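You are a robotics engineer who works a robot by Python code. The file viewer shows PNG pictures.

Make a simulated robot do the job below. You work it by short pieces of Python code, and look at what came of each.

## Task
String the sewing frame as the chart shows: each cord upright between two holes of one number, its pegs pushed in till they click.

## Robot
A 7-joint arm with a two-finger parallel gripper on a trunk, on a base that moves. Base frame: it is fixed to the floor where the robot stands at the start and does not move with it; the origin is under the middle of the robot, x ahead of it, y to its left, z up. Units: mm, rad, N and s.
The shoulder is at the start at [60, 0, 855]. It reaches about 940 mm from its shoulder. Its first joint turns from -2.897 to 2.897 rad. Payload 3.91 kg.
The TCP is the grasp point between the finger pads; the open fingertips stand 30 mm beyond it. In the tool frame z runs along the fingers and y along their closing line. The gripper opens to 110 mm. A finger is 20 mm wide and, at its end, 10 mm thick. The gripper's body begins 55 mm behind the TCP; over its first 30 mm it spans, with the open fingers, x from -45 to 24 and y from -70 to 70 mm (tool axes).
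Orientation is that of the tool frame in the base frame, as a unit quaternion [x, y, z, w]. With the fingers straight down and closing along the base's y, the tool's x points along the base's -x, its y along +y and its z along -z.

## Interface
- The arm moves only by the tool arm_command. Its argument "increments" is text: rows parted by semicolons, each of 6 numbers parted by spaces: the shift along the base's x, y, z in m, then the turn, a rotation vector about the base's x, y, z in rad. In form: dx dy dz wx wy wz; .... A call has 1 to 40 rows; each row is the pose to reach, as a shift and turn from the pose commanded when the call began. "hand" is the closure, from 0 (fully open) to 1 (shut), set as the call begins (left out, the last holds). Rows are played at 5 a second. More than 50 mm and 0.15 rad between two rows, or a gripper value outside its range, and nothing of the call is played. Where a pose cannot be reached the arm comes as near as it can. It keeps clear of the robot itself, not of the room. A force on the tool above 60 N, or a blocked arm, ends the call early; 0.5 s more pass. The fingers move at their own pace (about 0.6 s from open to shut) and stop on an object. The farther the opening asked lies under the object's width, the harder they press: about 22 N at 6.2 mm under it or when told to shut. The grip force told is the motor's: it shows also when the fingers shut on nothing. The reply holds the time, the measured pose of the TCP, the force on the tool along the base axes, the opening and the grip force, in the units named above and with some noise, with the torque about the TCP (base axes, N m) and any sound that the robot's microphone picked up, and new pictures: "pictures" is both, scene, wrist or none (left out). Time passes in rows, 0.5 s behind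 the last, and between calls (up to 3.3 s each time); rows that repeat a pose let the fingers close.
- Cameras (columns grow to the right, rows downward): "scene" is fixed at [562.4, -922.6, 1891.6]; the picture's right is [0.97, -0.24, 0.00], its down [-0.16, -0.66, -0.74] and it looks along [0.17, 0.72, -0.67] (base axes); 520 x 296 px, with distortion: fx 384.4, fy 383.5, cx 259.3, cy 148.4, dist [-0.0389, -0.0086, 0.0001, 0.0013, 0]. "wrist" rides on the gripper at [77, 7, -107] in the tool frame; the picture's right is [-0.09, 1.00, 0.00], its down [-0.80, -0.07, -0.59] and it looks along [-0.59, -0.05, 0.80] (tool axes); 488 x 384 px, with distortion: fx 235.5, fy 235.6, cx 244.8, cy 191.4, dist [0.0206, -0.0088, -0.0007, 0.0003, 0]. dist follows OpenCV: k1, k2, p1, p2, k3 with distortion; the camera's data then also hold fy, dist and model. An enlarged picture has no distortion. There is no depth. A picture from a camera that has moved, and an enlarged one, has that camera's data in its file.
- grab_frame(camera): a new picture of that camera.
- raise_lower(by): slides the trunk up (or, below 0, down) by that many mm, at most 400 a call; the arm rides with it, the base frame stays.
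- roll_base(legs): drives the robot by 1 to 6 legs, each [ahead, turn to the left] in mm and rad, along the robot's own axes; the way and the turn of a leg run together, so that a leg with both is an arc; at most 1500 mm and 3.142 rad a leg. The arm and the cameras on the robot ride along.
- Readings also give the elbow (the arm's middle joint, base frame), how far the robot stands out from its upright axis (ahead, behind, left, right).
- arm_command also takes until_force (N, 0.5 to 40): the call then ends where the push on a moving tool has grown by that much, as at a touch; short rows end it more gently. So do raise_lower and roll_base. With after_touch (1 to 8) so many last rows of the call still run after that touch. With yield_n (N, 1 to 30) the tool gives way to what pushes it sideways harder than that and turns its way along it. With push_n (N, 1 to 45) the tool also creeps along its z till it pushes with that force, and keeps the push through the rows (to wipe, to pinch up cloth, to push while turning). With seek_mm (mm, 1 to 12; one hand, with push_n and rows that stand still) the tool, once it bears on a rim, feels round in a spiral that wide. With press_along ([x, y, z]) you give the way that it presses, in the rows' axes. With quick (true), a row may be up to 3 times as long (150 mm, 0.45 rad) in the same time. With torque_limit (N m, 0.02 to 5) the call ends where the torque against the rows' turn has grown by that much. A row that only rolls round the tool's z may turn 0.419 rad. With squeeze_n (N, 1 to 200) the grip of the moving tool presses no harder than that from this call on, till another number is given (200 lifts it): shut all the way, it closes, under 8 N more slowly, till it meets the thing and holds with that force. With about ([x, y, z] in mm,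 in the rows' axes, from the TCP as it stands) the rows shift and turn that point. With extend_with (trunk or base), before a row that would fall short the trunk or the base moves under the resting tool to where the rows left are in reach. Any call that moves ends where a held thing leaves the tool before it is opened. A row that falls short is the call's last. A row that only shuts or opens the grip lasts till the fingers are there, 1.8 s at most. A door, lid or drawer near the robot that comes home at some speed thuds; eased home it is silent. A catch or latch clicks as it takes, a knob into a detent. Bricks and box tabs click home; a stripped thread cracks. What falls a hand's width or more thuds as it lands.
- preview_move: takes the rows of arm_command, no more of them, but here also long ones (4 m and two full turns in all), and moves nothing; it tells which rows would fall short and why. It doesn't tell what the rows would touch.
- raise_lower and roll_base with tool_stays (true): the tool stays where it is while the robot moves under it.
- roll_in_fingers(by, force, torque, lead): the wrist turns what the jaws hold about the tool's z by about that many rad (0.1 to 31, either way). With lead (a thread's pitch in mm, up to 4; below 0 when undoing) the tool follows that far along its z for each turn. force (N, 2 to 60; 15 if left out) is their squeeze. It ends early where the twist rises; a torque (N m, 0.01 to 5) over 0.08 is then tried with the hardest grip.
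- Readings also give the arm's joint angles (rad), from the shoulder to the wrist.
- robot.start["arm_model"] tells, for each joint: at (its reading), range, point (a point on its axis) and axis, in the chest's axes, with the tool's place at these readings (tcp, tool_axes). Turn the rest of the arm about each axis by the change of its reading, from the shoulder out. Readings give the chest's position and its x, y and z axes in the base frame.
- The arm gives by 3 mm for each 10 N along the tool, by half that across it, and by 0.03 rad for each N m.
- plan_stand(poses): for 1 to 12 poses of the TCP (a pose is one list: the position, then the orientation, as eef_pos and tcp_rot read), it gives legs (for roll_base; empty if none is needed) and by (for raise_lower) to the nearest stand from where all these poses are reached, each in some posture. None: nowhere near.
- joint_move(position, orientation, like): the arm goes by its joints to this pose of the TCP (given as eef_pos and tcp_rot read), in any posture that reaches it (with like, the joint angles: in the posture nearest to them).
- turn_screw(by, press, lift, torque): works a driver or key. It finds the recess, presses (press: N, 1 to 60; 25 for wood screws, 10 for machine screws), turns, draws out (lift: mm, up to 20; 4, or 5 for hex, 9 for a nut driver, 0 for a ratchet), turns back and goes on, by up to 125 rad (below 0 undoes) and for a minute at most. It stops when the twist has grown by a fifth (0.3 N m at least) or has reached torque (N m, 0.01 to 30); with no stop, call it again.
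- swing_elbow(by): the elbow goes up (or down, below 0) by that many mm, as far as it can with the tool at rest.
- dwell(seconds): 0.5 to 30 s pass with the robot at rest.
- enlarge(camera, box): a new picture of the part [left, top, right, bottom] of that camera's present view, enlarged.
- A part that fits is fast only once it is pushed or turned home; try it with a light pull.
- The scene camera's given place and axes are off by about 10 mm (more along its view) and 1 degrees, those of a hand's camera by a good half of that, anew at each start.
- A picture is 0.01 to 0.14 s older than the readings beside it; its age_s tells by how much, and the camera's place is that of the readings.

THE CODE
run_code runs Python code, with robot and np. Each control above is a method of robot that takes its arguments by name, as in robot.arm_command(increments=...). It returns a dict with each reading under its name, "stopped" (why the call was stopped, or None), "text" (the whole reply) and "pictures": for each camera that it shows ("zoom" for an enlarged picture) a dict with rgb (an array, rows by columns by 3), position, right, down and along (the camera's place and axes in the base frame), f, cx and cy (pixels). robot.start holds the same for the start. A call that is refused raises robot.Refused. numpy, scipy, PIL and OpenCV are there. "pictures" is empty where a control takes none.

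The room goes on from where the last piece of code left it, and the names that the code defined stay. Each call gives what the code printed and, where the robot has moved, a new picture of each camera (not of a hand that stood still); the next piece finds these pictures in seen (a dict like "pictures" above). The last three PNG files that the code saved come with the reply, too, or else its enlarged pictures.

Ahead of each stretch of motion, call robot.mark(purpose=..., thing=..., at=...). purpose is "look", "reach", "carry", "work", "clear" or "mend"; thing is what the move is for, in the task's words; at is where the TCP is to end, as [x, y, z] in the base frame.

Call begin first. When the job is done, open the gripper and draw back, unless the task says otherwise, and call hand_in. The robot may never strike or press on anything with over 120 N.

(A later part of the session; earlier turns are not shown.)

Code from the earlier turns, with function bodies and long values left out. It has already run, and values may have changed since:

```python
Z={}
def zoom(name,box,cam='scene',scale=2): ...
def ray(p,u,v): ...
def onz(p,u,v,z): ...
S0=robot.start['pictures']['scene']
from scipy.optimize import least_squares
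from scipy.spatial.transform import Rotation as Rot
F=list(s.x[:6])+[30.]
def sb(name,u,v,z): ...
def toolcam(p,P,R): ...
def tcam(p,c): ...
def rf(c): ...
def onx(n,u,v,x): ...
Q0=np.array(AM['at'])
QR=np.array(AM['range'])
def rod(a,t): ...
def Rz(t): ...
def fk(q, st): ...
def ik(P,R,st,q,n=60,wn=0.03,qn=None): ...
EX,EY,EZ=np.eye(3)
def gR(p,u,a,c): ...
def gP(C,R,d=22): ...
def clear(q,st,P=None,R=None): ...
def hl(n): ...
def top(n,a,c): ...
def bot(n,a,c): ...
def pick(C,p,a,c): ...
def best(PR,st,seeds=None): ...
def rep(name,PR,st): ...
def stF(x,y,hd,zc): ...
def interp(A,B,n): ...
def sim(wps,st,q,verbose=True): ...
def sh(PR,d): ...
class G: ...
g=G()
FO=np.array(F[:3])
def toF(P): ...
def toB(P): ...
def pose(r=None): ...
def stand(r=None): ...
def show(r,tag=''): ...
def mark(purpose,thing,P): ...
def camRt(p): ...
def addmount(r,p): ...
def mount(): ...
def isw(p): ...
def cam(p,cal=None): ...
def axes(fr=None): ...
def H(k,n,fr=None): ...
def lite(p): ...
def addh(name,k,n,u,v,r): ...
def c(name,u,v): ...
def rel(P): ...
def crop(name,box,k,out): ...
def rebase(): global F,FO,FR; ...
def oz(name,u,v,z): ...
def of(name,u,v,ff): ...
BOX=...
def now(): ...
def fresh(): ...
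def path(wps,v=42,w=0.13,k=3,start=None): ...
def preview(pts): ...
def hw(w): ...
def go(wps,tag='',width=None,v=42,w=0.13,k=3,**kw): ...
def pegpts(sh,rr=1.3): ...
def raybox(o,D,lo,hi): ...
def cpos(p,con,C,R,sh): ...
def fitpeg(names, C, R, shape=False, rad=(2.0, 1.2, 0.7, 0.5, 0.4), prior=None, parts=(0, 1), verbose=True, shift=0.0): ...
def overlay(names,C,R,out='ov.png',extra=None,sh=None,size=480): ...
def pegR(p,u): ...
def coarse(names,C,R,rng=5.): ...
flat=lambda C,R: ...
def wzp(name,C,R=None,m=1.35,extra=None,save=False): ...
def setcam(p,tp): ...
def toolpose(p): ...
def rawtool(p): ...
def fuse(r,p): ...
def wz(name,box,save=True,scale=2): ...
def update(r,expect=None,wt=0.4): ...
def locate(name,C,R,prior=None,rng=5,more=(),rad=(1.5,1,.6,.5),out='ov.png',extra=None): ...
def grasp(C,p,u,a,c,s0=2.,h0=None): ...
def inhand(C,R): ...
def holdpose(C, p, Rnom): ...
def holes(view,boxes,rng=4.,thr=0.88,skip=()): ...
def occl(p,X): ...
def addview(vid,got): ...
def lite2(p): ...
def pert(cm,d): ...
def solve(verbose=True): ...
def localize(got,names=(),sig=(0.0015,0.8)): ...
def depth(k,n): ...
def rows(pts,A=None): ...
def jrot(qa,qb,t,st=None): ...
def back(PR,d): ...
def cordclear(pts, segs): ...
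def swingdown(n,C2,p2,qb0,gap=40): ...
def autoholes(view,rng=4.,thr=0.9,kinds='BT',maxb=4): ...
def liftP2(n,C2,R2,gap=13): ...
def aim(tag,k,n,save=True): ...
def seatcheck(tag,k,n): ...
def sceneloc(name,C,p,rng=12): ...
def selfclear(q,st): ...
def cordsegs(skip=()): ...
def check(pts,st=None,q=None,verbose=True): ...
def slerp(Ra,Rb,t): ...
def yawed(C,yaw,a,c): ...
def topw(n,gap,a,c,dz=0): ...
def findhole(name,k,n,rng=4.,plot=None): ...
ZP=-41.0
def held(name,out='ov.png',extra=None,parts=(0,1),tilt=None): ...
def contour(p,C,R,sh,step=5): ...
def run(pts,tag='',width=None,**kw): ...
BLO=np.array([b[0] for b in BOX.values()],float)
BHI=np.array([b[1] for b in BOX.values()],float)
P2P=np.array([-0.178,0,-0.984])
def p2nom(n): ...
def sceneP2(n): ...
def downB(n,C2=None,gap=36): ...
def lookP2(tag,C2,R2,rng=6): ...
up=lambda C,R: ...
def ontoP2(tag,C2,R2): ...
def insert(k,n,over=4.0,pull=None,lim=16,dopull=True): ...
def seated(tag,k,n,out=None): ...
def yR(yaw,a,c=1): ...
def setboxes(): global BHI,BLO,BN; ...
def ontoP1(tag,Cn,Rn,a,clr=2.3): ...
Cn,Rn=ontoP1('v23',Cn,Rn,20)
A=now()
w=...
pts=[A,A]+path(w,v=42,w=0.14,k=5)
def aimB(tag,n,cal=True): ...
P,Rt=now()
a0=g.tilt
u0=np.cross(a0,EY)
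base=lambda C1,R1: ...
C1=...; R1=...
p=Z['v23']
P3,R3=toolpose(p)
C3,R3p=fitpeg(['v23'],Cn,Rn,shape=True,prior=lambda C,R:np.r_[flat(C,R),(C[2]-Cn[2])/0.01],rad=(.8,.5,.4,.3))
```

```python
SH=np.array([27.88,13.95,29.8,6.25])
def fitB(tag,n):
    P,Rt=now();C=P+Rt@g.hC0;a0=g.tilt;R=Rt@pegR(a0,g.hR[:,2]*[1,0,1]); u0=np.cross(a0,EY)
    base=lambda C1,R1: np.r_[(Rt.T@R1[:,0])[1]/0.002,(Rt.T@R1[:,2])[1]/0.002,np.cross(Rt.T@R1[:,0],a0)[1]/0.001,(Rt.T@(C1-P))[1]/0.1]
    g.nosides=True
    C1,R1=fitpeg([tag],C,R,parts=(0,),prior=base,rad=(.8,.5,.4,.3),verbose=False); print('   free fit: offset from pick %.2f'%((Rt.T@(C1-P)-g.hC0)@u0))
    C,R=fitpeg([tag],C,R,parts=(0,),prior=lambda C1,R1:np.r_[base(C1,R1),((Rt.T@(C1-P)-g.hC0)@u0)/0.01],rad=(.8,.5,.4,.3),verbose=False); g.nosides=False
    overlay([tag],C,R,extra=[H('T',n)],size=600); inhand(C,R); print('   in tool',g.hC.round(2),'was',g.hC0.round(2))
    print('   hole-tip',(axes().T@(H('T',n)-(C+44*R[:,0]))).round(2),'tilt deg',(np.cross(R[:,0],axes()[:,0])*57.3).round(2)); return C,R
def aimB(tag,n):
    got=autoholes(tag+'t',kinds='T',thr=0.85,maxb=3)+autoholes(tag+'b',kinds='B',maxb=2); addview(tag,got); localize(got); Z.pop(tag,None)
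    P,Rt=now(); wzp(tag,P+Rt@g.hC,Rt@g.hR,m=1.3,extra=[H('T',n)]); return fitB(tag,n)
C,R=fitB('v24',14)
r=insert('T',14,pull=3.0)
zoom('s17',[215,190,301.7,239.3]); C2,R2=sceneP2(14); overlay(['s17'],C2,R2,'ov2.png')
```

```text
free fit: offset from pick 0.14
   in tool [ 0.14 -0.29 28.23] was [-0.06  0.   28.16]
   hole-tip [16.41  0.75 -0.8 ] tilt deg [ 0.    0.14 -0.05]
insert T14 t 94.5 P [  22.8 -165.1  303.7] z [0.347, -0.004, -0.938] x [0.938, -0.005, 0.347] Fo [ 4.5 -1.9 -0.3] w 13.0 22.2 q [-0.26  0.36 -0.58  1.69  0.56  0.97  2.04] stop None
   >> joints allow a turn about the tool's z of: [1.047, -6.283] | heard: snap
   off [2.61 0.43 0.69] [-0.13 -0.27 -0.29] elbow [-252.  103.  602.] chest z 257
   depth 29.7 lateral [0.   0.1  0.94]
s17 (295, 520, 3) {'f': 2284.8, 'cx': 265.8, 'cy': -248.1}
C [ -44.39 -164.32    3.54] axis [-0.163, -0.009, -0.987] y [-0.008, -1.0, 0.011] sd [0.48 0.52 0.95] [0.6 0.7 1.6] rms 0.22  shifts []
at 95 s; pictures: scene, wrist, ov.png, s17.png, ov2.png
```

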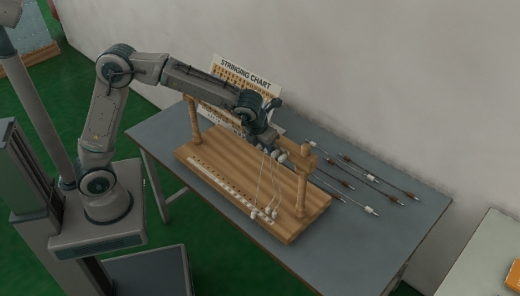

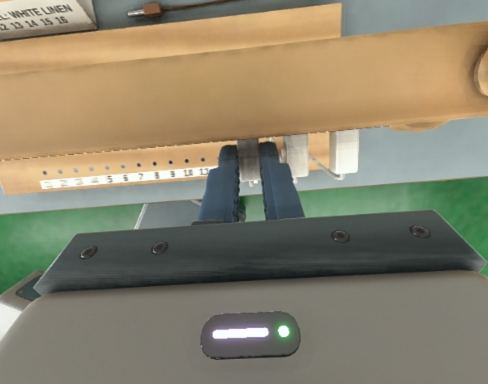

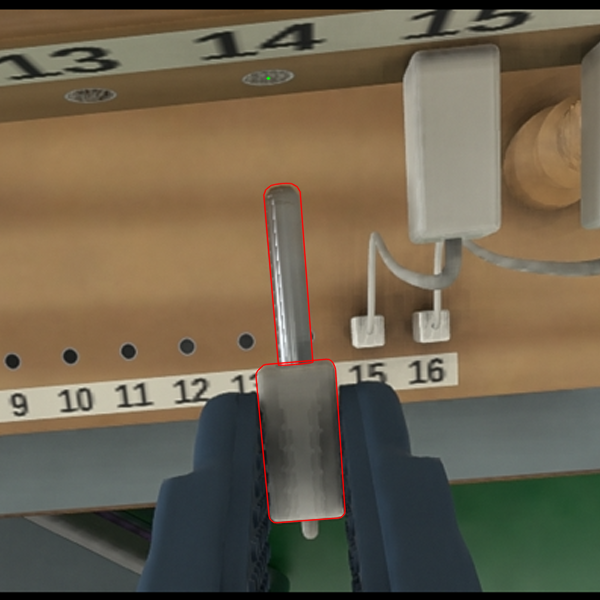

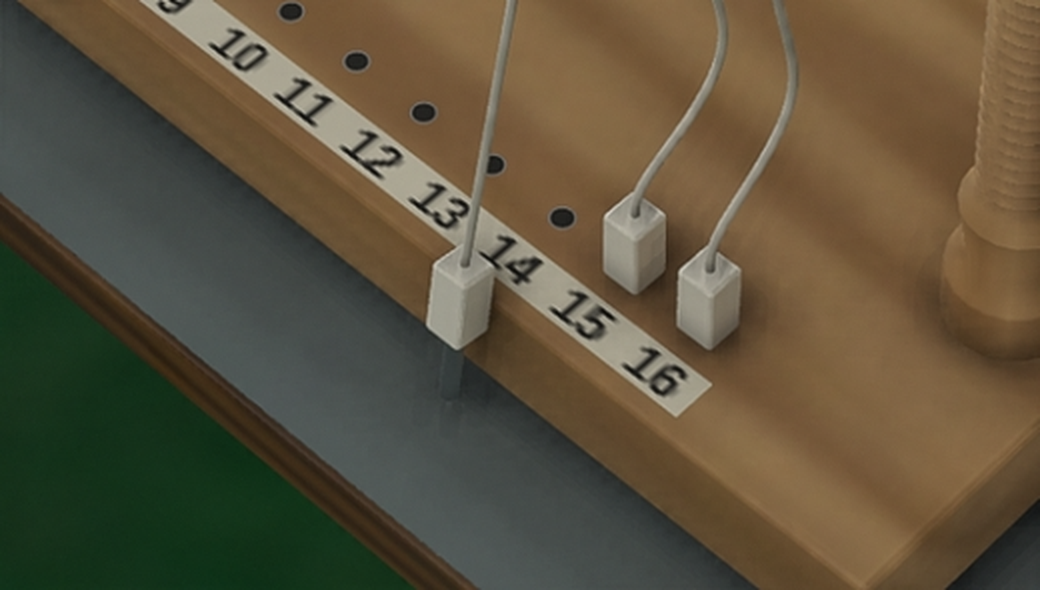

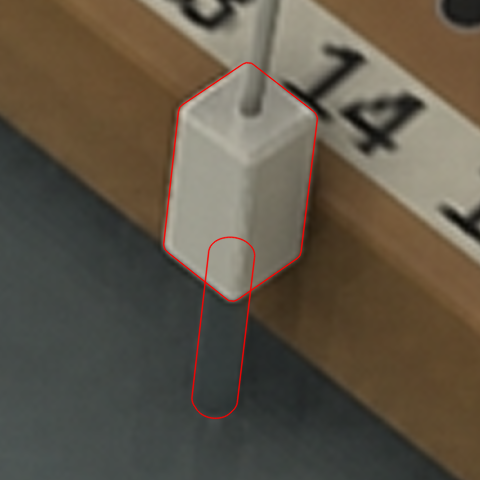

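```python
def bottom1(n,C2,R2,tag,thing):
    pts,Gp=downB(n,C2); check(pts); pv=robot.preview_move(increments=rows(pts,g.cmd or now()))['text']; assert 'every row is in reach' in pv,pv
    mark('reach','lower peg of the %s cord at %d'%(thing,n),Gp[0]); r=run(pts,'down',width=20); assert not r['stopped']
    C2,R2=lookP2(tag+'a',C2,R2,rng=8); g.C2,g.R2=C2,R2
    return C2,R2
def bottom2(n,C2,R2,tag):
    assert np.abs(C2-p2nom(n))[[0,2]].max()<3 and abs(R2[0,1])<0.2 and np.linalg.norm(R2[:,0]-P2P)<0.12,'unusual hang'
    C2,R2=ontoP2(tag+'b',C2,R2); assert abs((now()[1].T@(C2-now()[0]))[1])<3
    pts,tg=liftP2(n,C2,R2); check(pts)
    mark('carry','lower peg to base hole %d'%n,tg[0]); r=run(pts,'lift P2',width=0); assert 11.5<r['gripper_width']<14.5
    return aim(tag+'c','B',n)
C2,R2=bottom1(14,C2,R2,'v25','white')
C,R=bottom2(14,C2,R2,'v25')
```

```text
rows 15 q [ 0.44  0.84 -0.22  2.27  1.94  1.18  0.11] err 0 margin 0.24 dq 0.27 q6min 0.74 self 95 (49, 'hand(10, 58, -69)', 'postR')
down t 98.0 P [ -95.7 -165.5   34.8] z [0.865, -0.001, -0.501] x [0.501, -0.002, 0.865] Fo [ 0.5 -0.9  0.5] w 19.9 0.0 q [ 0.36  0.86 -0.3   2.27  1.96  1.24  0.14] stop None
   >> joints allow a turn about the tool's z of: [2.967, -3.665]
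   off [ 1.15 -0.87 -1.25] [ 0.1  -0.14 -0.09] elbow [-225.  -84.  477.] chest z 257
   holes [('B13', 0.97, -0.31, -0.4), ('B12', 0.98, -0.31, -0.4), ('B11', 0.96, -0.31, -0.36), ('B10', 0.96, -0.32, -0.35), ('B9', 0.96, -0.33, -0.35), ('B8', 0.95, -0.4, -0.38), ('B7', 0.95, -0.43, -0.37)]
   localized: shift [0.31 0.25 0.05] [ 0.01 -0.01  0.01] rms 0.16
C [ -45.08 -164.4     4.67] axis [-0.143, -0.005, -0.99] y [-0.003, -1.0, 0.006] sd [0.18 0.02 0.24] [0.1 0.4 0.2] rms 0.40  shifts []
   in tool [-0.77 -0.41 59.17] [-0.93  0.01  0.37]
onto P2 t 99.2 P [ -67.8 -163.5   21.6] z [0.868, 0.001, -0.497] x [0.497, 0.003, 0.868] Fo [-0.9  0.6 -0.8] w 24.2 0.1 q [ 0.33  0.9  -0.26  2.22  2.03  1.21  0.13] stop None
   >> joints allow a turn about the tool's z of: [4.363, -3.665]
   off [-0.94  1.13  2.17] [0.14 0.61 0.03] elbow [-208.  -82.  463.] chest z 257
   holes [('B13', 0.97, -0.17, -0.15), ('B12', 0.97, -0.21, -0.14), ('B11', 0.96, -0.23, -0.15), ('B10', 0.96, -0.25, -0.15), ('B9', 0.96, -0.28, -0.15), ('B8', 0.95, -0.3, -0.14)]
   localized: shift [0.05 0.15 0.1 ] [ 0. -0.  0.] rms 0.06
C [ -44.7  -164.36    4.33] axis [-0.156, -0.006, -0.988] y [-0.001, -1.0, 0.006] sd [0.12 0.02 0.19] [0.1 0.3 0.2] rms 0.33  shifts []
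   in tool [-2.17  0.83 27.89] [-0.93  0.    0.36]
   residual [ 0.89 -0.78 -1.75]
rows 10 q [ 0.41  0.83 -0.11  2.2   2.05  1.22  0.15] err 0 margin 0.32 dq 0.04 q6min 1.20 self 109 (77, 'hand(-31, 58, -69)', 'board')
lift P2 t 102.1 P [ -26.5 -165.2   71. ] z [0.936, -0.002, -0.352] x [0.352, 0.001, 0.936] Fo [ 0.  -0.5 -0.1] w 13.1 21.9 q [ 0.32  0.84 -0.2   2.2   2.08  1.29  0.18] stop None
   >> joints allow a turn about the tool's z of: [4.363, -3.84]
   off [-0.55  0.05  0.27] [-0.29 -0.26 -0.07] elbow [-212.  -71.  483.] chest z 257
   holes [('B14', 0.96, -0.16, 0.18), ('B12', 0.97, -0.19, 0.12), ('B11', 0.96, -0.21, 0.11), ('B10', 0.96, -0.23, 0.13), ('B9', 0.96, -0.27, 0.14), ('B8', 0.95, -0.35, 0.17), ('B7', 0.95, -0.37, 0.19)]
   localized: shift [-0.19  0.1   0.1 ] [0.03 0.   0.02] rms 0.19
C [  -0.44 -164.66   57.21] axis [-0.03, 0.001, -1.0] y [-0.003, -1.0, -0.001] sd [0.28 0.04 0.31] [0.1 0.3 0.2] rms 0.54  shifts []
   in tool [-3.62 -0.21 29.19] [-0.95 -0.    0.32] tip [  -1.74 -164.62   13.23]
   hole-tip [  1.2   -0.3  -11.65] tilt deg [-0.05 -1.69  0.  ]
at 102 s; pictures: scene, wrist, ov.png
```

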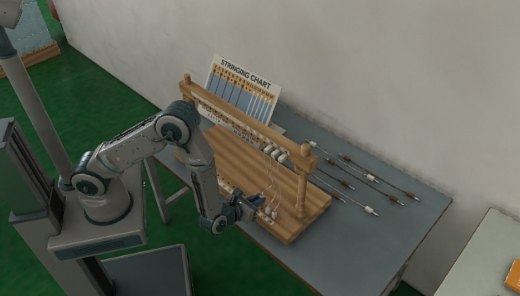

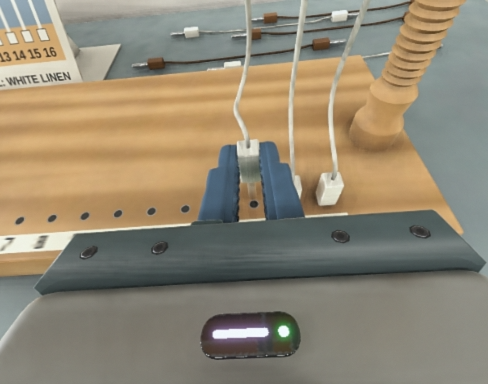

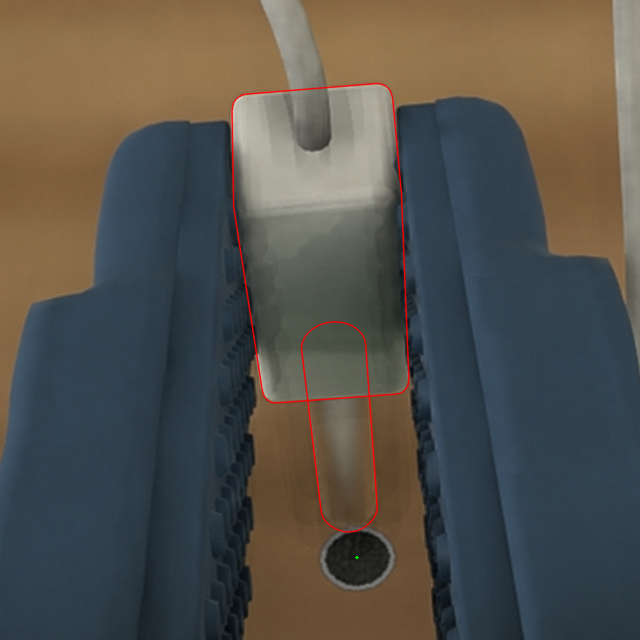

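```python
def fitA(tag,k,n):
    P,Rt=now();C=P+Rt@g.hC0;a0=g.tilt;R=Rt@pegR(a0,g.hR[:,2]*[1,0,1]); o=Rt.T@(cam(Z[tag])['position']-P); v=g.hC0-o; v/=np.linalg.norm(v)
    pr=lambda C1,R1: np.r_[(Rt.T@R1[:,0])[1]/0.003,(Rt.T@R1[:,2])[1]/0.003,np.cross(Rt.T@R1[:,0],a0)[1]/0.004,((Rt.T@(C1-P)-g.hC0)@v)/0.05]
    g.nosides=True; C,R=fitpeg([tag],C,R,parts=(0,),prior=pr,rad=(1.2,.8,.5),verbose=False); C,R=fitpeg([tag],C,R,prior=pr,rad=(.5,.4),verbose=False); g.nosides=False
    overlay([tag],C,R,extra=[H(k,n)],size=600); inhand(C,R); d=axes()[:,0] if k=='T' else -EZ
    print('   in tool',g.hC.round(2),g.hR[:,0].round(3).tolist(),'was',g.hC0.round(2),a0.round(3).tolist())
    print('   hole-tip',(axes().T@(H(k,n)-(C+44*R[:,0]))).round(2),'tilt deg',(np.cross(R[:,0],d)*57.3).round(2)); return C,R
def keep(C,R):
    inhand(C,R); g.dy=g.hC[1]; g.hC[1]=0
    a_=g.hR[:,0].copy(); a_[1]=0; a_/=np.linalg.norm(a_); g.hR=pegR(a_,g.hR[:,2]*[1,0,1]); g.tilt=a_; g.hC0=g.hC.copy()
def liftP2(n,C2,R2,gap=14):
    keep(C2,R2); P,Rt=now(); A=(P+Rt[:,1]*g.dy,Rt)
    Rb=axes()@gR(-EZ,-EX,20,-1); Hh=H('B',n)
    tg=holdpose(Hh+EZ*(44+gap),-EZ,Rb); m=holdpose([C2[0]+1,Hh[1],Hh[2]+44+9],-EZ,Rb)
    return [A,A]+path([m,(*tg,14)],v=20,k=2,start=A),tg
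def aim(tag,k,n):
    got=autoholes(tag+'h',maxb=3); addview(tag,got); localize(got); Z.pop(tag,None); P,Rt=now()
    wzp(tag,P+Rt@g.hC,Rt@g.hR,m=1.35,extra=[H(k,n)]); return fitA(tag,k,n)
g.hC0=np.array([-2.17,0,27.89]); g.tilt=np.array([-0.935,0,0.355]); g.tilt/=np.linalg.norm(g.tilt)
C,R=fitA('v25c','B',14)
r=insert('B',14,over=3.2,pull=1.3)
```

```text
in tool [-2.76 -0.17 27.56] [-0.936, -0.003, 0.352] was [-2.17  0.   27.89] [-0.935, 0.0, 0.355]
   hole-tip [  1.13  -0.29 -13.  ] tilt deg [-0.07 -0.01  0.  ]
insert B14 t 105.3 P [ -25.4 -165.4   28.7] z [0.938, 0.001, -0.348] x [0.348, 0.0, 0.938] Fo [-1.9  2.7  0.7] w 13.1 22.4 q [ 0.34  0.96 -0.18  2.15  2.11  1.32  0.11] stop None
   >> joints allow a turn about the tool's z of: [4.363, -3.84] | heard: snap
   off [-0.1   0.49 -0.78] [ 0.16 -0.25  0.08] elbow [-202.  -95.  445.] chest z 256
   depth 29.4 lateral [0.14 0.68 0.  ]
at 105 s; pictures: scene, wrist, ov.png
```

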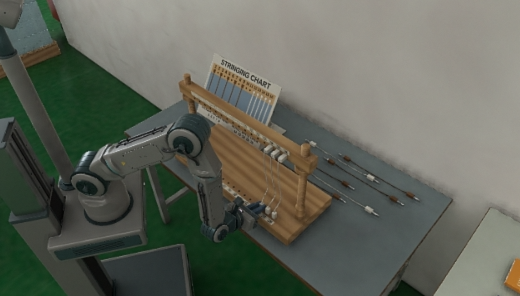

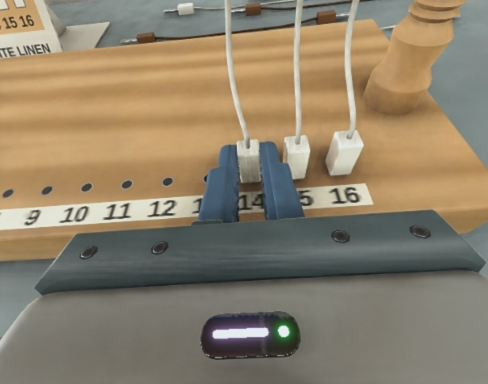

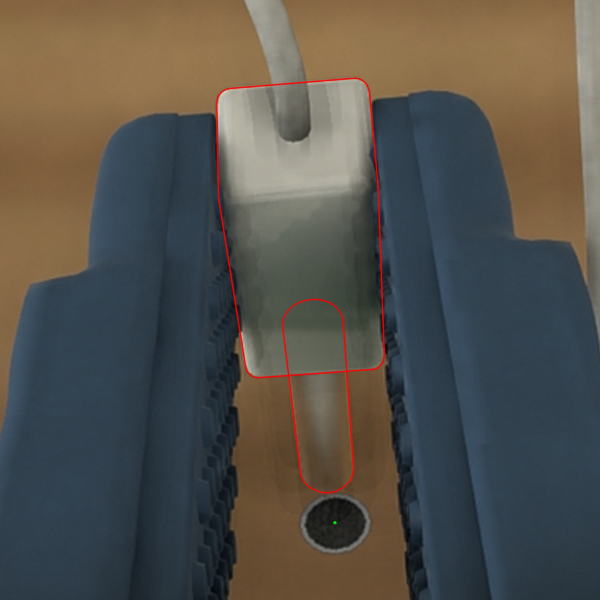

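```python
pts=[g.at(27.3)]; r=run(pts,'pull'); g.tp=g.meas; setcam(g.img,g.tp); g.cmd=pts[-1]
got=autoholes('v26h',maxb=2); localize(got); [seated('x','B',n) for n in(14,15,16)]
STRUNG=[16,15,14]; setboxes()
zf=-FO[2]
print('leg feet',[oz('f2',u,v,zf).round() for u,v in[(885,325),(920,300),(957,335),(680,455),(703,480)]])
print('left leg',[oz('r3',u,v,zf).round() for u,v in[(586,372),(607,389),(636,370)]])
cm=cam(Z['w2']);P_,R_=toolpose(Z['w2'])
for u,v in[(868,420),(965,525),(140,462),(75,580),(976,545),(0,680)]:
    o,d_=ray(*c('w2',u,v));o=R_.T@(o-P_);d_=R_.T@d_;print((u,v),(o+d_*(24-o[0])/d_[0]).round(1))
def s0(u,v,z): return onz(cam(S0),u,v,z).round()
print('far left things',s0(58,52,zf),s0(0,78,zf),s0(62,52,zf),s0(160,105,zf))
print(stand(), g.last['robot x, y, heading'], g.last['chest position'],g.last['chest axes'])
```

```text
pull t 105.6 P [ -25.3 -165.3   28.8] z [0.936, -0.0, -0.352] x [0.352, 0.0, 0.936] Fo [-2.9  2.3 -2.1] w 13.1 21.8 q [ 0.34  0.96 -0.18  2.15  2.11  1.32  0.12] stop None
   >> joints allow a turn about the tool's z of: [4.363, -3.84]
   off [-0.59 -0.06 -1.61] [ 0.18 -0.02  0.03] elbow [-200.  -93.  445.] chest z 256
   holes [('B12', 0.97, 0.44, 0.04)]
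   localized: shift [ 0.05 -0.37 -0.12] [-0.01  0.   -0.01] rms 0.15
   B14 depth 29.74 [ 0.05 -0.25 14.25]
   B15 depth 29.97 [ 0.12 -0.23 14.03]
   B16 depth 29.04 [-0.04 -0.5  14.96]
leg feet [array([ -56., -614., -768.]), array([ -57., -582., -768.]), array([ -22., -582., -768.]), array([ -65., -806., -768.]), array([ -41., -810., -768.])]
left leg [array([ -56.,  611., -768.]), array([ -54.,  581., -768.]), array([ -23.,  579., -768.])]
(868, 420) [ 24.   53.3 -56.9]
(965, 525) [ 24.   52.7 -75. ]
(140, 462) [ 24.  -56.7 -55.3]
(75, 580) [ 24.  -52.5 -75.7]
(976, 545) [ 24.   51.8 -77.6]
(0, 680) [ 24.  -52.4 -86.9]
far left things [ 438. 3117. -768.] [-158. 3073. -768.] [ 466. 3085. -768.] [ 621. 1594. -768.]
(np.float64(-453.5214882579567), np.float64(201.0787733829745), np.float64(-0.5584140327766189), np.float64(256.41809182713746)) [189.2, -3.1, 0.001] [190.4, -0.9, 1024.6] [[1.0, -0.0016, 0.0], [0.0016, 1.0, 0.0], [0.0, 0.0, 1.0]]
at 106 s; pictures: scene, wrist, 219_zoom.png, 220_zoom.png, 221_zoom.png
```

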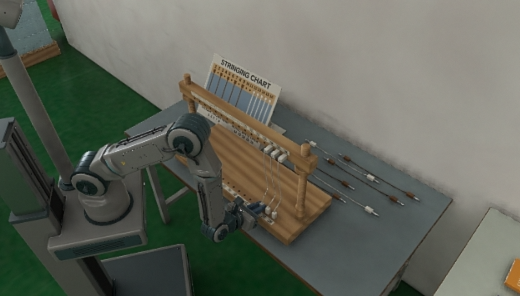

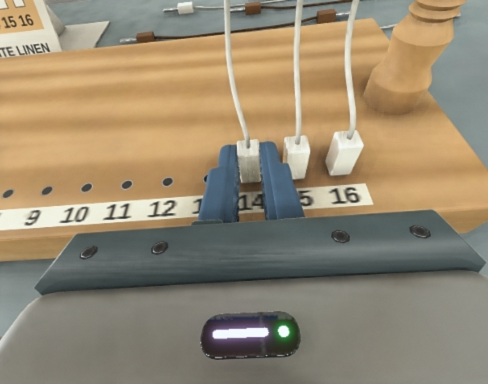

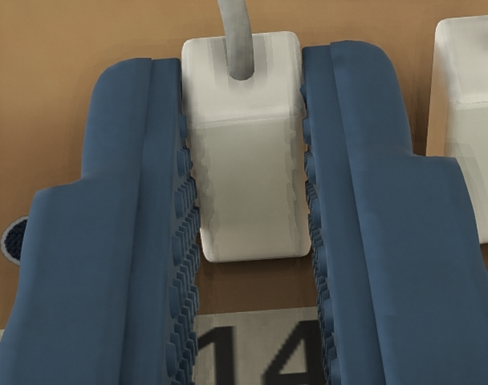

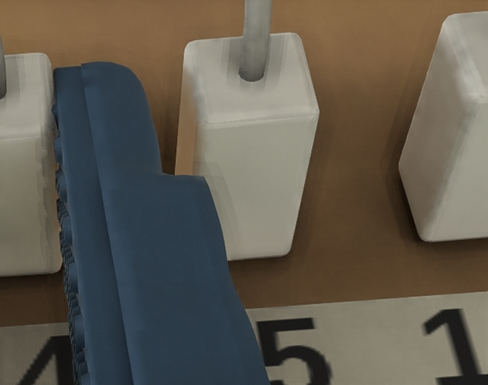

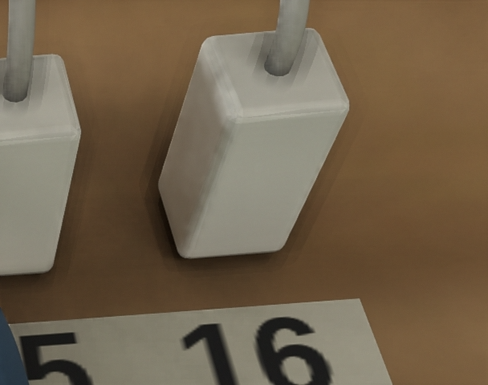

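```python
def seatedS(tag,k,n,out=None):
    d=axes()[:,0] if k=='T' else -EZ; C=H(k,n)-d*14; R=pegR(d,EZ if k=='T' else -EX)
    C,R=fitpeg([tag],C,R,parts=(0,),prior=lambda C1,R1:np.r_[np.cross(R1[:,0],d)/0.01,np.cross(C1-H(k,n),d)/0.1],rad=(2,1.5,1,1),verbose=False)
    if out: overlay([tag],C,R,out)
    dep=(C+44*R[:,0]-H(k,n))@d; print('   %s %s%d depth %.2f'%(tag,k,n,dep),(C-H(k,n)).round(2)); return dep
seatedS('s17','B',15);seatedS('s17','B',16);seatedS('s15','B',16)
# top pegs as seen from above in the last aiming view
for n in (15,): seatedS('v24','T',n)
seatedS('v15','T',16)
wz('x2',[275,125,375,190],scale=2)
```

```text
s17 B15 depth 30.21 [ 0.07 -0.08 13.79]
   s17 B16 depth 29.70 [ 0.12 -0.17 14.3 ]
   s15 B16 depth 29.36 [ 0.03 -0.04 14.64]
   v24 T15 depth 30.31 [-13.69   0.16  -0.04]
   v15 T16 depth 30.13 [-13.87   0.11  -0.05]
at 106 s; pictures: x2.png
```

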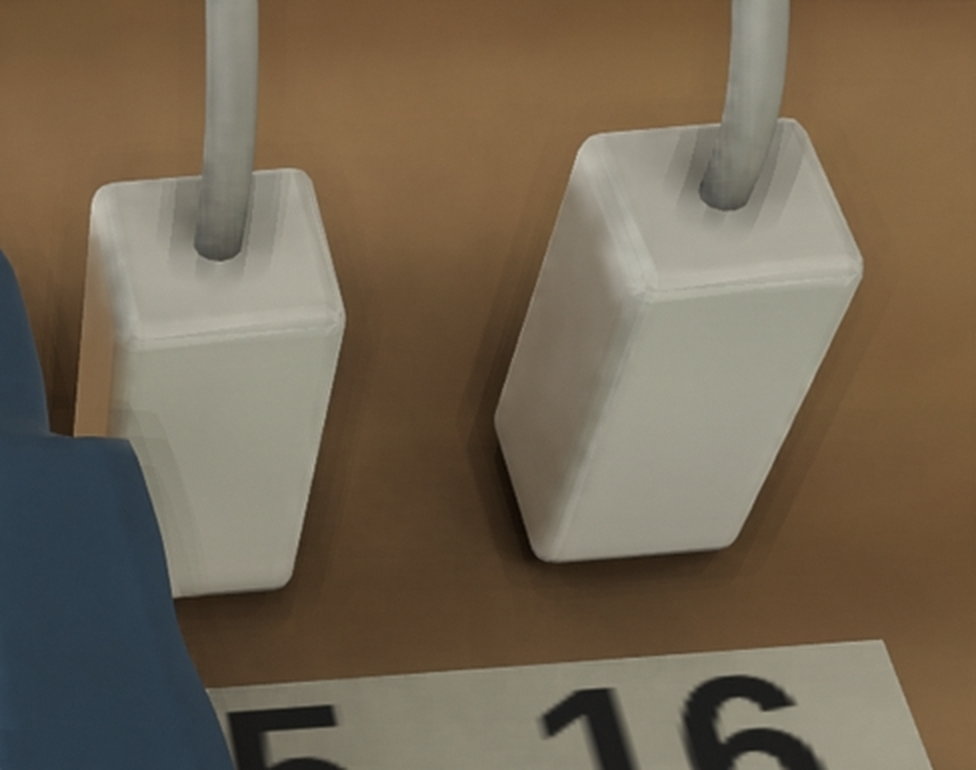

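```python
A=now(); Cs=H('B',16)+EZ*14.7; Gp=grasp(Cs,-EZ,-EX,20,-1,s0=0,h0=-4.0); pre=back(Gp,24)
pts=[A]+path([(*back(A,30),14),(*back(Gp,30),22),pre],v=20,k=1); check(pts)
mark('mend','lower peg of the white cord at 16, standing proud',Gp[0]); r=run(pts,'to 16',width=19.5)
got=autoholes('v27h',maxb=3); localize(got); [seated('x','B',n) for n in(14,15,16)]
print(Gp[0]-now()[0])
```

```text
rows 8 q [ 0.49  0.97 -0.15  2.02  1.95  1.27  0.21] err 0 margin 0.37 dq 0.06 q6min 1.27 self 120 (54, 'hand(-31, -58, -69)', 'board')
to 16 t 107.6 P [ -47.7 -225.5   33.7] z [0.94, 0.001, -0.342] x [0.342, -0.001, 0.94] Fo [-0.3  0.1  0.8] w 18.8 0.0 q [ 0.42  0.98 -0.22  2.02  1.98  1.32  0.23] stop None
   >> joints allow a turn about the tool's z of: [2.793, -3.665]
   off [-0.82 -0.63 -0.82] [0.05 0.03 0.02] elbow [-224. -117.  439.] chest z 257
   holes [('B13', 0.96, -0.37, -0.7), ('B12', 0.97, -0.49, -0.74), ('B11', 0.96, -0.5, -0.69), ('B10', 0.96, -0.68, -0.77)]
   localized: shift [0.34 0.12 0.34] [ 0.02 -0.02 -0.01] rms 0.23
   B14 depth 30.15 [ 0.33 -0.02 13.85]
   B15 depth 30.05 [ 0.13 -0.3  13.95]
   B16 depth 28.72 [-0.28 -0.3  15.27]
[22.9   0.42 -7.85]
at 108 s; pictures: scene, wrist, 228_zoom.png, 229_zoom.png, 230_zoom.png
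```

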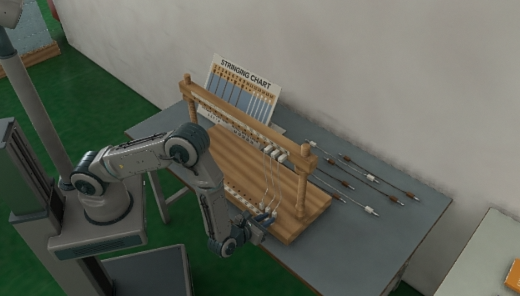

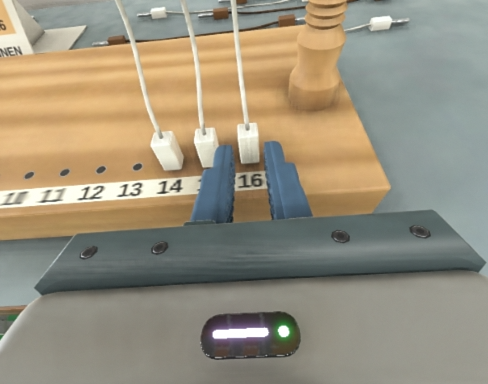

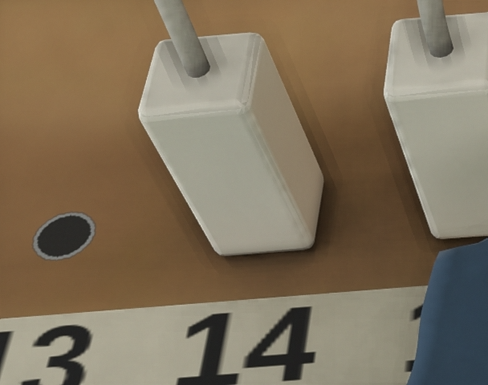

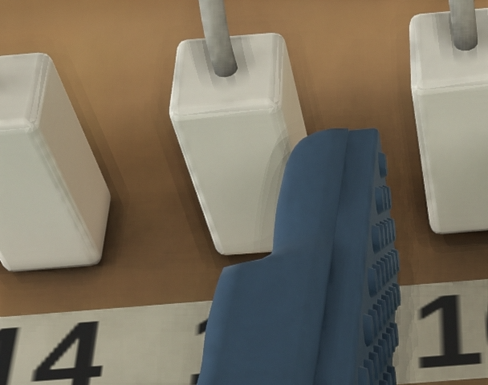

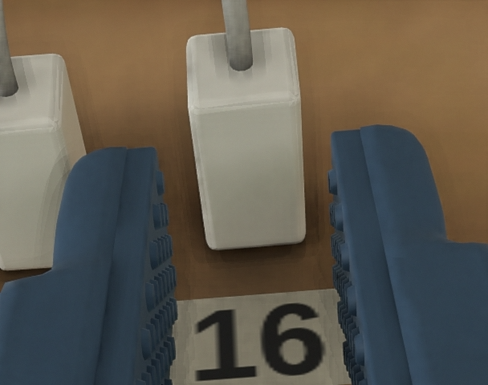

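```python
r=go([Gp],'onto 16',v=14,k=2)
got=autoholes('v28h',maxb=2); localize(got); dep=seated('x','B',16)
P,Rt=now(); Cs=H('B',16)+EZ*(44-dep); keep(Cs,pegR(-EZ,-EX)); print(g.dy,g.hC)
A=(P+Rt[:,1]*g.dy,Rt); dn=lambda x:(A[0]-EZ*x,Rt)
pts=[A,A,A,dn(2.5),dn(5),dn(5)]
r=run(pts,'press 16',width=0,until_force=18); g.tp=g.meas; setcam(g.img,g.tp); g.cmd=None if r['stopped'] else pts[-1]
got=autoholes('v29h',maxb=2); localize(got); [seated('x','B',n) for n in(14,15,16)]
```

```text
onto 16 t 108.7 P [ -24.  -225.7   26.8] z [0.939, -0.002, -0.343] x [0.343, -0.002, 0.939] Fo [-0.2 -0.8 -0.4] w 18.8 0.1 q [ 0.39  1.   -0.22  1.98  2.02  1.3   0.25] stop None
   >> joints allow a turn about the tool's z of: [2.967, -3.84]
   off [ 0.44 -0.53  0.16] [ 0.1   0.04 -0.14] elbow [-212. -114.  431.] chest z 258
   holes [('B13', 0.96, -0.08, -0.51), ('B12', 0.97, -0.22, -0.47), ('B11', 0.96, -0.24, -0.34)]
   localized: shift [ 0.17 -0.23  0.47] [-0.02 -0.01  0.04] rms 0.36
   B16 depth 29.11 [-0.13 -0.17 14.89]
-0.5761949044986592 [-1.87  0.   25.97]
press 16 t 110.3 P [ -24.1 -226.    27.6] z [0.943, -0.001, -0.333] x [0.333, -0.0, 0.943] Fo [ 0.4  1.6 10.4] w 13.0 21.6 q [ 0.39  1.01 -0.21  1.97  2.02  1.31  0.24] stop None
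   >> joints allow a turn about the tool's z of: [2.967, -3.84]
   off [ 0.17 -0.79  4.81] [-0.11 -0.59  0.07] elbow [-211. -111.  429.] chest z 258
   holes [('B13', 0.95, 0.32, 1.38), ('B12', 0.96, 0.5, 1.4), ('B11', 0.96, 0.79, 1.51)]
   localized: shift [-0.69  0.25 -0.74] [-0.03  0.03  0.04] rms 0.44
   B14 depth 30.16 [ 0.3  -0.02 13.84]
   B15 depth 30.22 [ 0.25 -0.22 13.78]
   B16 depth 30.30 [-0.07 -0.19 13.7 ]
at 110 s; pictures: scene, wrist, 239_zoom.png, 240_zoom.png, 241_zoom.png
```

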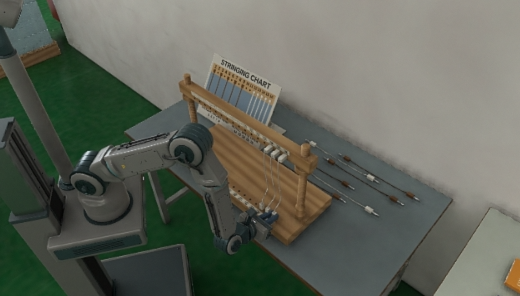

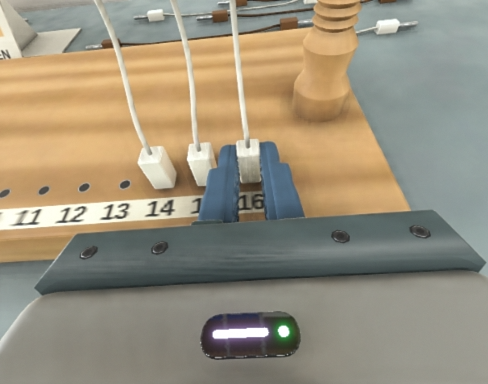

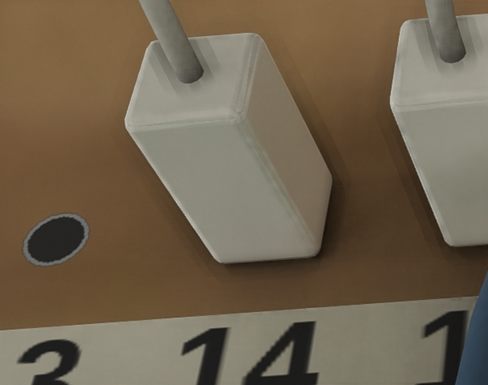

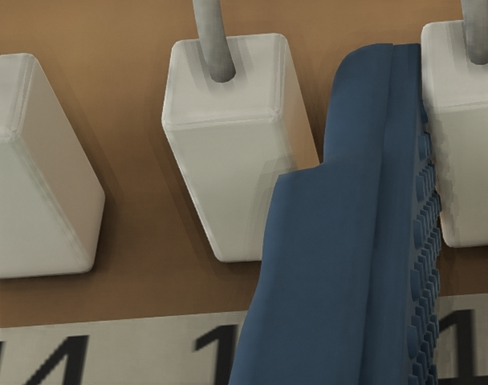

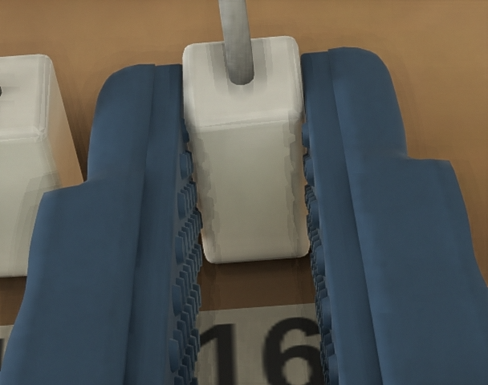

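```python
def stand(r=None):
    r=r or g.last; c_=toF(r['chest position']); ax=np.array(r['chest axes']); return (c_[0],c_[1],np.arctan2(ax[0,1],ax[0,0])-F[3],c_[2])
def inrobot(st,x,y,z): return np.r_[(np.array(st[:2])+Rz(st[2])[:2,:2]@[x,y]),z]
def legsim(st,legs,n=12):
    out=[];x,y,t,z=st
    for d,a in legs:
        for i in range(n):
            x+=d/n*np.cos(t+a/n/2);y+=d/n*np.sin(t+a/n/2);t+=a/n;out.append((x,y,t,z))
    return out
LEGS=np.array([[-40,-598],[-40,597],[528,-598],[528,597],[-50,-824]]+[[f_,s_*598] for f_ in np.arange(0,520,40) for s_ in(-1,1)],float)
def baseclear(st):
    X=(LEGS-st[:2])@Rz(st[2])[:2,:2]; d=np.linalg.norm(np.maximum(np.abs(X)-[252,260],0),axis=1).min()-18-6*abs(np.sin(2*st[2]))
    cs=np.array([inrobot(st,x,y,st[3]+z) for x,y in[(200,yy) for yy in np.linspace(-170,170,9)]+[(xx,s_*170) for xx in(-110,0,100) for s_ in(-1,1)] for z in(-110,-145,-180)])
    D=np.linalg.norm(np.maximum(np.maximum(BLO[None]-cs[:,None],cs[:,None]-BHI[None]),0),axis=2).min()
    return round(d),round(D)
def rollcheck(legs,st=None,q=None):
    st=st or stand();q=np.array(g.last['joint angles']) if q is None else q;S=legsim(st,legs)
    b=np.array([baseclear(s_) for s_ in S]);print('end',np.round(S[-1],3),'legs/chest clear',b.min(0),'arm',min(clear(q,s_) for s_ in S),'tcp',fk(q,S[-1])[0].round());return S[-1]
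st=stand(); A=now(); qa=np.array(g.last['joint angles'])
Rtr=Rz(st[2])@np.diag([-1.,1,-1]); Ptr=inrobot(st,430,-195,130); qb,e=ik(Ptr,Rtr,st,Q0,wn=0.01); print(Ptr,qb,e)
w=[(*back(A,30),15),(np.array([-110,-225,70.]),jrot(qa,qb,0.25)),(np.array([-165,-205,115.]),jrot(qa,qb,0.6)),(Ptr,Rtr)]
pts=[A]+path(w,v=40,w=0.14,k=2); q=check(pts); preview(pts); print(cordclear(pts[4:],cordsegs()))
st2=(st[0],st[1],st[2],st[3]+138)
a1=-np.pi/2-st[2]
legs=[[0,a1],[st[1]+300-110,0],[110*np.pi/2,np.pi/2]]
e_=rollcheck(legs,st2,q); e2=rollcheck([[-190-e_[0],0]],e_,q)
PK=dict(Ba=(473,-517),Bb=(411,-480),Wa=(446,-354),Bc=(347,-297),Wb=(300,-437),Bd=(269,-310))
for nm,C_ in PK.items():
    for a_ in (20,):
        Gn=grasp([*C_,ZP],-EY,EZ,a_,1); q_,e=ik(*Gn,e2,[0,1,0,1.3,-0.3,0.8,-1.4],wn=0.01); print(nm,q_.round(2),round(e),clear(q_,e2))
```

```text
[-194.74 -191.46  130.  ] [ 0.46  0.39 -0.03  2.11  0.02  0.63 -0.5 ] 3.0719176895766094e-13
rows 25 q [ 0.16  0.42 -0.38  2.11  0.25  0.65 -0.72] err 0 margin 0.45 dq 0.13 q6min 0.65 self 148 (52, 'hand(-31, -58, -69)', 'board')
preview: every row is in reach
(33, 0, (5, 19, 25))
end [-344.93 -300.08   -0.    396.22] legs/chest clear [ 47 151] arm (107, 'hand(10, 58, -69)', 'bar') tcp [  85. -495.  268.]
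end [-190.   -300.08   -0.    396.22] legs/chest clear [20  5] arm (107, 'hand(10, 58, -69)', 'bar') tcp [ 240. -495.  268.]
Ba [ 0.17  1.37 -0.11  1.14 -0.42  0.61 -1.41] 0 (15, 'upper', 'postR')
Bb [ 0.06  1.26 -0.18  1.47 -0.45  0.41 -1.27] 0 (32, 'upper', 'postR')
Wa [-0.13  1.29 -0.14  1.35 -0.4   0.57 -1.13] 0 (26, 'upper', 'postR')
Bc [-0.34  1.19 -0.22  1.73 -0.41  0.34 -0.92] 0 (45, 'upper', 'postR')
Wb [-0.16  1.18 -0.33  1.9  -0.46  0.1  -1.09] 0 (44, 'upper', 'postR')
Bd [-0.45  1.16 -0.31  2.   -0.41  0.12 -0.85] 0 (24, 'hand(-31, 58, -69)', 'board')
at 110 s; pictures: scene, wrist
```

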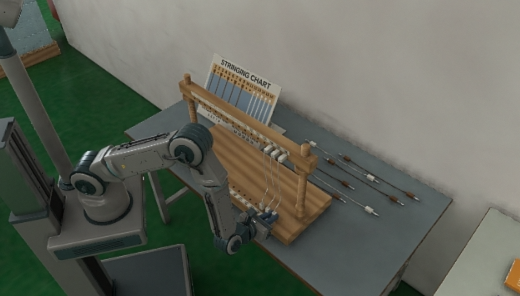

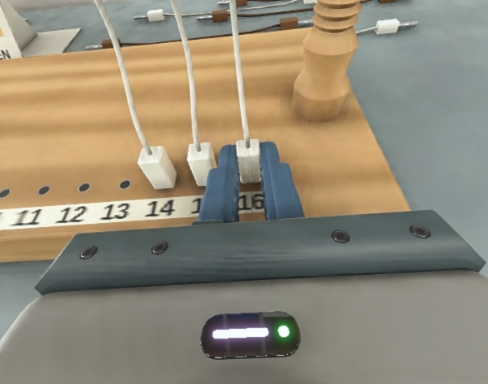

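```python
BOX['cords']=([-8,-235,30],[60,-95,280]); setboxes()
def ikfix3(P,R,st,q,q3):
    q=np.array(q,float);q[2]=q3;idx=[0,1,3,4,5,6]
    for it in range(30):
        p,r,ps,ax=fk(q,st);e=np.r_[(P-p)/300,Rot.from_matrix(R@r.T).as_rotvec()]
        if np.linalg.norm(e)<1e-3:break
        J=np.vstack([np.cross(ax,p-ps).T/300,ax.T])[:,idx];dq=J.T@np.linalg.solve(J@J.T+2e-4*np.eye(6),e);dq*=min(1,0.3/np.abs(dq).max());q[idx]+=dq;q=np.clip(q,QR[:,0],QR[:,1])
    return q,np.linalg.norm(e)*300
res_=[]
for hd in(-75,-60,-45,-30,-15,0,15,30):
    best_=None
    for f_ in range(-300,-170,10):
        for l_ in range(-420,-280,10):
            st_=(f_,l_,np.radians(hd),396);b=baseclear(st_)
            if b[0]<20 or b[1]<28: continue
            shd=inrobot(st_,60,0,0);sc=shd[0]-0.6*shd[1]
            if best_ is None or sc>best_[0]: best_=(sc,st_,b,shd)
    _,st_,b,shd=best_;out=[]
    for nm in('Ba','Bb','Wa'):
        for a_ in(10,20):
            Gn=grasp([*PK[nm],ZP],-EY,EZ,a_,1);o=[]
            for q3 in(0,0.4,-0.4):
                q_,e=ikfix3(*Gn,st_,[st_[2],1.2,0,1.2,-0.3,0.8,-1.4],q3);o.append(clear(q_,st_)[0] if e<2 else None)
            out.append((nm,a_,o))
    print(hd,st_[:2],b,shd[:2].round(),out)
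```

```text
-75 (-180, -330) (22, 36) [-164. -388.] [('Ba', 10, [33, 33, 33]), ('Ba', 20, [33, 33, 22]), ('Bb', 10, [73, 82, 41]), ('Bb', 20, [61, 74, 32]), ('Wa', 10, [37, 55, 16]), ('Wa', 20, [23, 41, 8])]
-60 (-190, -340) (23, 40) [-160. -392.] [('Ba', 10, [33, 33, 33]), ('Ba', 20, [33, 33, 25]), ('Bb', 10, [75, 82, 43]), ('Bb', 20, [63, 74, 33]), ('Wa', 10, [39, 58, 18]), ('Wa', 20, [26, 44, 10])]
-45 (-190, -330) (20, 31) [-148. -372.] [('Ba', 10, [33, 33, 29]), ('Ba', 20, [33, 33, 20]), ('Bb', 10, [67, 82, 36]), ('Bb', 20, [56, 74, 28]), ('Wa', 10, [35, 52, 18]), ('Wa', 20, [25, 38, 12])]
-30 (-280, -420) (22, 87) [-228. -450.] [('Ba', 10, [33, 33, 33]), ('Ba', 20, [33, 33, 33]), ('Bb', 10, [82, 82, 48]), ('Bb', 20, [73, 74, 29]), ('Wa', 10, [19, 42, -6]), ('Wa', 20, [-4, 7, -18])]
-15 (-300, -420) (24, 91) [-242. -436.] [('Ba', 10, [None, None, None]), ('Ba', 20, [None, None, None]), ('Bb', 10, [82, 82, 39]), ('Bb', 20, [61, 74, 20]), ('Wa', 10, [4, 18, -12]), ('Wa', 20, [None, None, None])]
0 (-240, -300) (20, 32) [-180. -300.] [('Ba', 10, [9, 24, -14]), ('Ba', 20, [0, 18, -21]), ('Bb', 10, [36, 52, 20]), ('Bb', 20, [31, 43, 18]), ('Wa', 10, [19, 20, 10]), ('Wa', 20, [14, 9, 7])]
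15 (-220, -330) (24, 30) [-162. -314.] [('Ba', 10, [20, 33, 1]), ('Ba', 20, [13, 29, -5]), ('Bb', 10, [41, 59, 22]), ('Bb', 20, [34, 50, 20]), ('Wa', 10, [22, 26, 16]), ('Wa', 20, [17, 16, 12])]
30 (-210, -340) (25, 29) [-158. -310.] [('Ba', 10, [18, 33, 0]), ('Ba', 20, [12, 27, -4]), ('Bb', 10, [40, 57, 22]), ('Bb', 20, [33, 48, 20]), ('Wa', 10, [23, 25, 16]), ('Wa', 20, [18, 16, 12])]
at 110 s; pictures: none, as the robot has not moved
```

```python
del BOX['postR'],BOX['postL']
for s_,nm in((-1,'R'),(1,'L')):
    BOX['post'+nm]=([53,s_*287-16,0],[86,s_*287+16,344]); BOX['nut'+nm]=([43,s_*287-26,235],[96,s_*287+26,265]); BOX['foot'+nm]=([45,s_*287-24,0],[94,s_*287+24,70])
setboxes()
HD=np.radians(15); SP=np.array([-222,-330.]); SI=SP-255*np.array([np.cos(HD),np.sin(HD)]); print(SI)
st=stand(); A=now(); qa=np.array(g.last['joint angles'])
Rtr=Rz(st[2])@np.diag([-1.,1,-1]); Ptr=inrobot(st,420,-245,130); qb,e=ik(Ptr,Rtr,st,Q0,wn=0.01); print(Ptr,qb,e)
w=[(*back(A,30),15),(np.array([-110,-235,70.]),jrot(qa,qb,0.25)),(np.array([-185,-235,115.]),jrot(qa,qb,0.6)),(Ptr,Rtr)]
pts=[A]+path(w,v=40,w=0.14,k=2); q=check(pts)
st2=(st[0],st[1],st[2],st[3]+135)
def route(st,goal,hd,rad):
    # turn in place, straight, arc of radius rad (left) onto the line through goal with heading hd
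    c0=np.array(goal)+rad*np.array([-np.sin(hd),np.cos(hd)]); D=c0-st[:2]; L=np.sqrt(D@D-rad*rad); t=np.arctan2(D[1],D[0])-np.arctan2(rad,L)
    return [[0,t-st[2]],[L,0],[rad*(hd-t),hd-t]]
GO=SP-150*np.array([np.cos(HD),np.sin(HD)])
legs=route(st2,GO,HD,110); print(legs); e_=rollcheck(legs,st2,q); e2=rollcheck([[150,0]],e_,q)
```

```text
[-468.31 -396.  ]
[-229.82 -228.47  130.  ] [ 0.54  0.43 -0.07  2.06  0.05  0.66 -0.64] 1.588810471128965e-13
rows 25 q [ 0.26  0.46 -0.41  2.06  0.28  0.68 -0.85] err 0 margin 0.51 dq 0.13 q6min 0.68 self 151 (52, 'hand(-31, -58, -69)', 'board')
[[0, np.float64(-1.1188421570702154)], [np.float64(455.77324929240166), 0], [np.float64(213.6041133272186), np.float64(1.9418555757019873)]]
end [-366.74 -368.95    0.26  393.22] legs/chest clear [ 25 179] arm (105, 'hand(-31, 58, -69)', 'bar') tcp [ 102. -497.  265.]
end [-221.85 -330.13    0.26  393.22] legs/chest clear [25 32] arm (105, 'hand(-31, 58, -69)', 'bar') tcp [ 247. -458.  265.]
at 110 s; pictures: none, as the robot has not moved
```

```python
def basecall(r,tag):
    g.cmd=None; update(r); show(r,tag); print('   stand',np.round(stand(),3)); return r
mark('clear','white cord at 16',Ptr); r=run(pts,'travel pose',width=19.5)
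mark('reach','white cord behind the frame',[300,-430,-15])
basecall(robot.raise_lower(by=135),'raise')
legs=route(stand(),GO,HD,110); basecall(robot.roll_base(legs=[[0,float(legs[0][1])]]),'turn')
```

```text
travel pose t 115.7 P [-229.4 -228.   129.8] z [-0.005, 0.003, -1.0] x [-0.848, 0.531, 0.006] Fo [ 0.9  0.1 -1. ] w 19.0 0.0 q [ 0.05  0.51 -0.67  2.06  0.47  0.73 -1.02] stop None
   >> joints allow a turn about the tool's z of: [4.538, -3.316]
   off [-0.07  1.06 -0.25] [0.24 0.32 0.16] elbow [-243.   28.  574.] chest z 256
raise t 117.9 P [-229.3 -226.6  262.7] z [-0.004, 0.005, -1.0] x [-0.848, 0.531, 0.006] Fo [-0.3  0.6  0.7] w 19.0 0.1 q [ 0.05  0.52 -0.67  2.06  0.47  0.73 -1.02] stop None
   stand [-453.04  202.78   -0.56  391.52]
turn t 121.2 P [-734.7 -191.4  263.9] z [0.004, 0.006, -1.0] x [0.091, 0.996, 0.007] Fo [-0.3 -0.3  1. ] w 19.0 0.0 q [ 0.05  0.51 -0.67  2.06  0.47  0.73 -1.02] stop None
   stand [-452.96  202.73   -1.66  391.52]
at 121 s; pictures: scene, wrist
```

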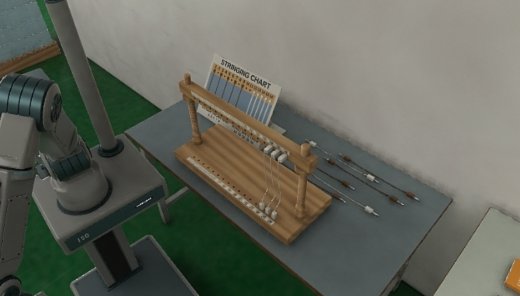

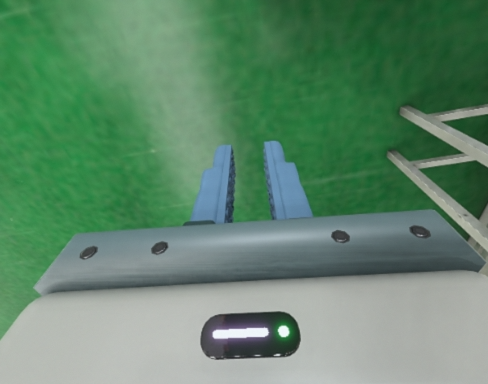

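```python
def endof(st,legs):
    x,y,t,z=st
    for d,a in legs:
        ch=d*np.sinc(a/2/np.pi); x+=ch*np.cos(t+a/2);y+=ch*np.sin(t+a/2);t+=a
    return np.array([x,y,t,z])
def fitlegs(st,goal,hd,legs0):
    x0=np.array(legs0,float).ravel(); sc=np.tile([100,0.15],len(legs0))
    s=least_squares(lambda x:np.r_[(endof(st,x.reshape(-1,2))[:3]-[goal[0],goal[1],hd])*[1,1,300],(x-x0)/sc],x0,x_scale=sc)
    return [[round(float(d),1),round(float(a),4)] for d,a in s.x.reshape(-1,2)]
print('legs seen',[onz(cam(g.img),u,v,zf).round() for u,v in[(402,110),(389,155)]])
l0=route(stand(),GO,HD,110); legs=fitlegs(stand(),GO,HD,[[l0[1][0],0],[l0[2][0],l0[2][1]+l0[0][1]]]); print(legs); rollcheck(legs)
basecall(robot.roll_base(legs=legs),'drive')
```

```text
legs seen [array([ -45., -601., -768.]), array([ -64., -839., -768.])]
[[462.4, -0.0081], [201.7, 1.9335]]
end [-366.78 -368.9     0.26  391.52] legs/chest clear [ 25 177] arm (104, 'hand(-31, 58, -69)', 'bar') tcp [ 101. -496.  264.]
drive t 128.8 P [  95.7 -502.2  262.6] z [-0.006, -0.001, -1.0] x [-0.966, -0.257, 0.006] Fo [-0.5 -0.   0.3] w 19.0 0.0 q [ 0.05  0.51 -0.67  2.06  0.47  0.73 -1.02] stop None
   >> cut short: leg 2
   stand [-371.03 -372.3     0.26  390.42]
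at 129 s; pictures: scene, wrist
```

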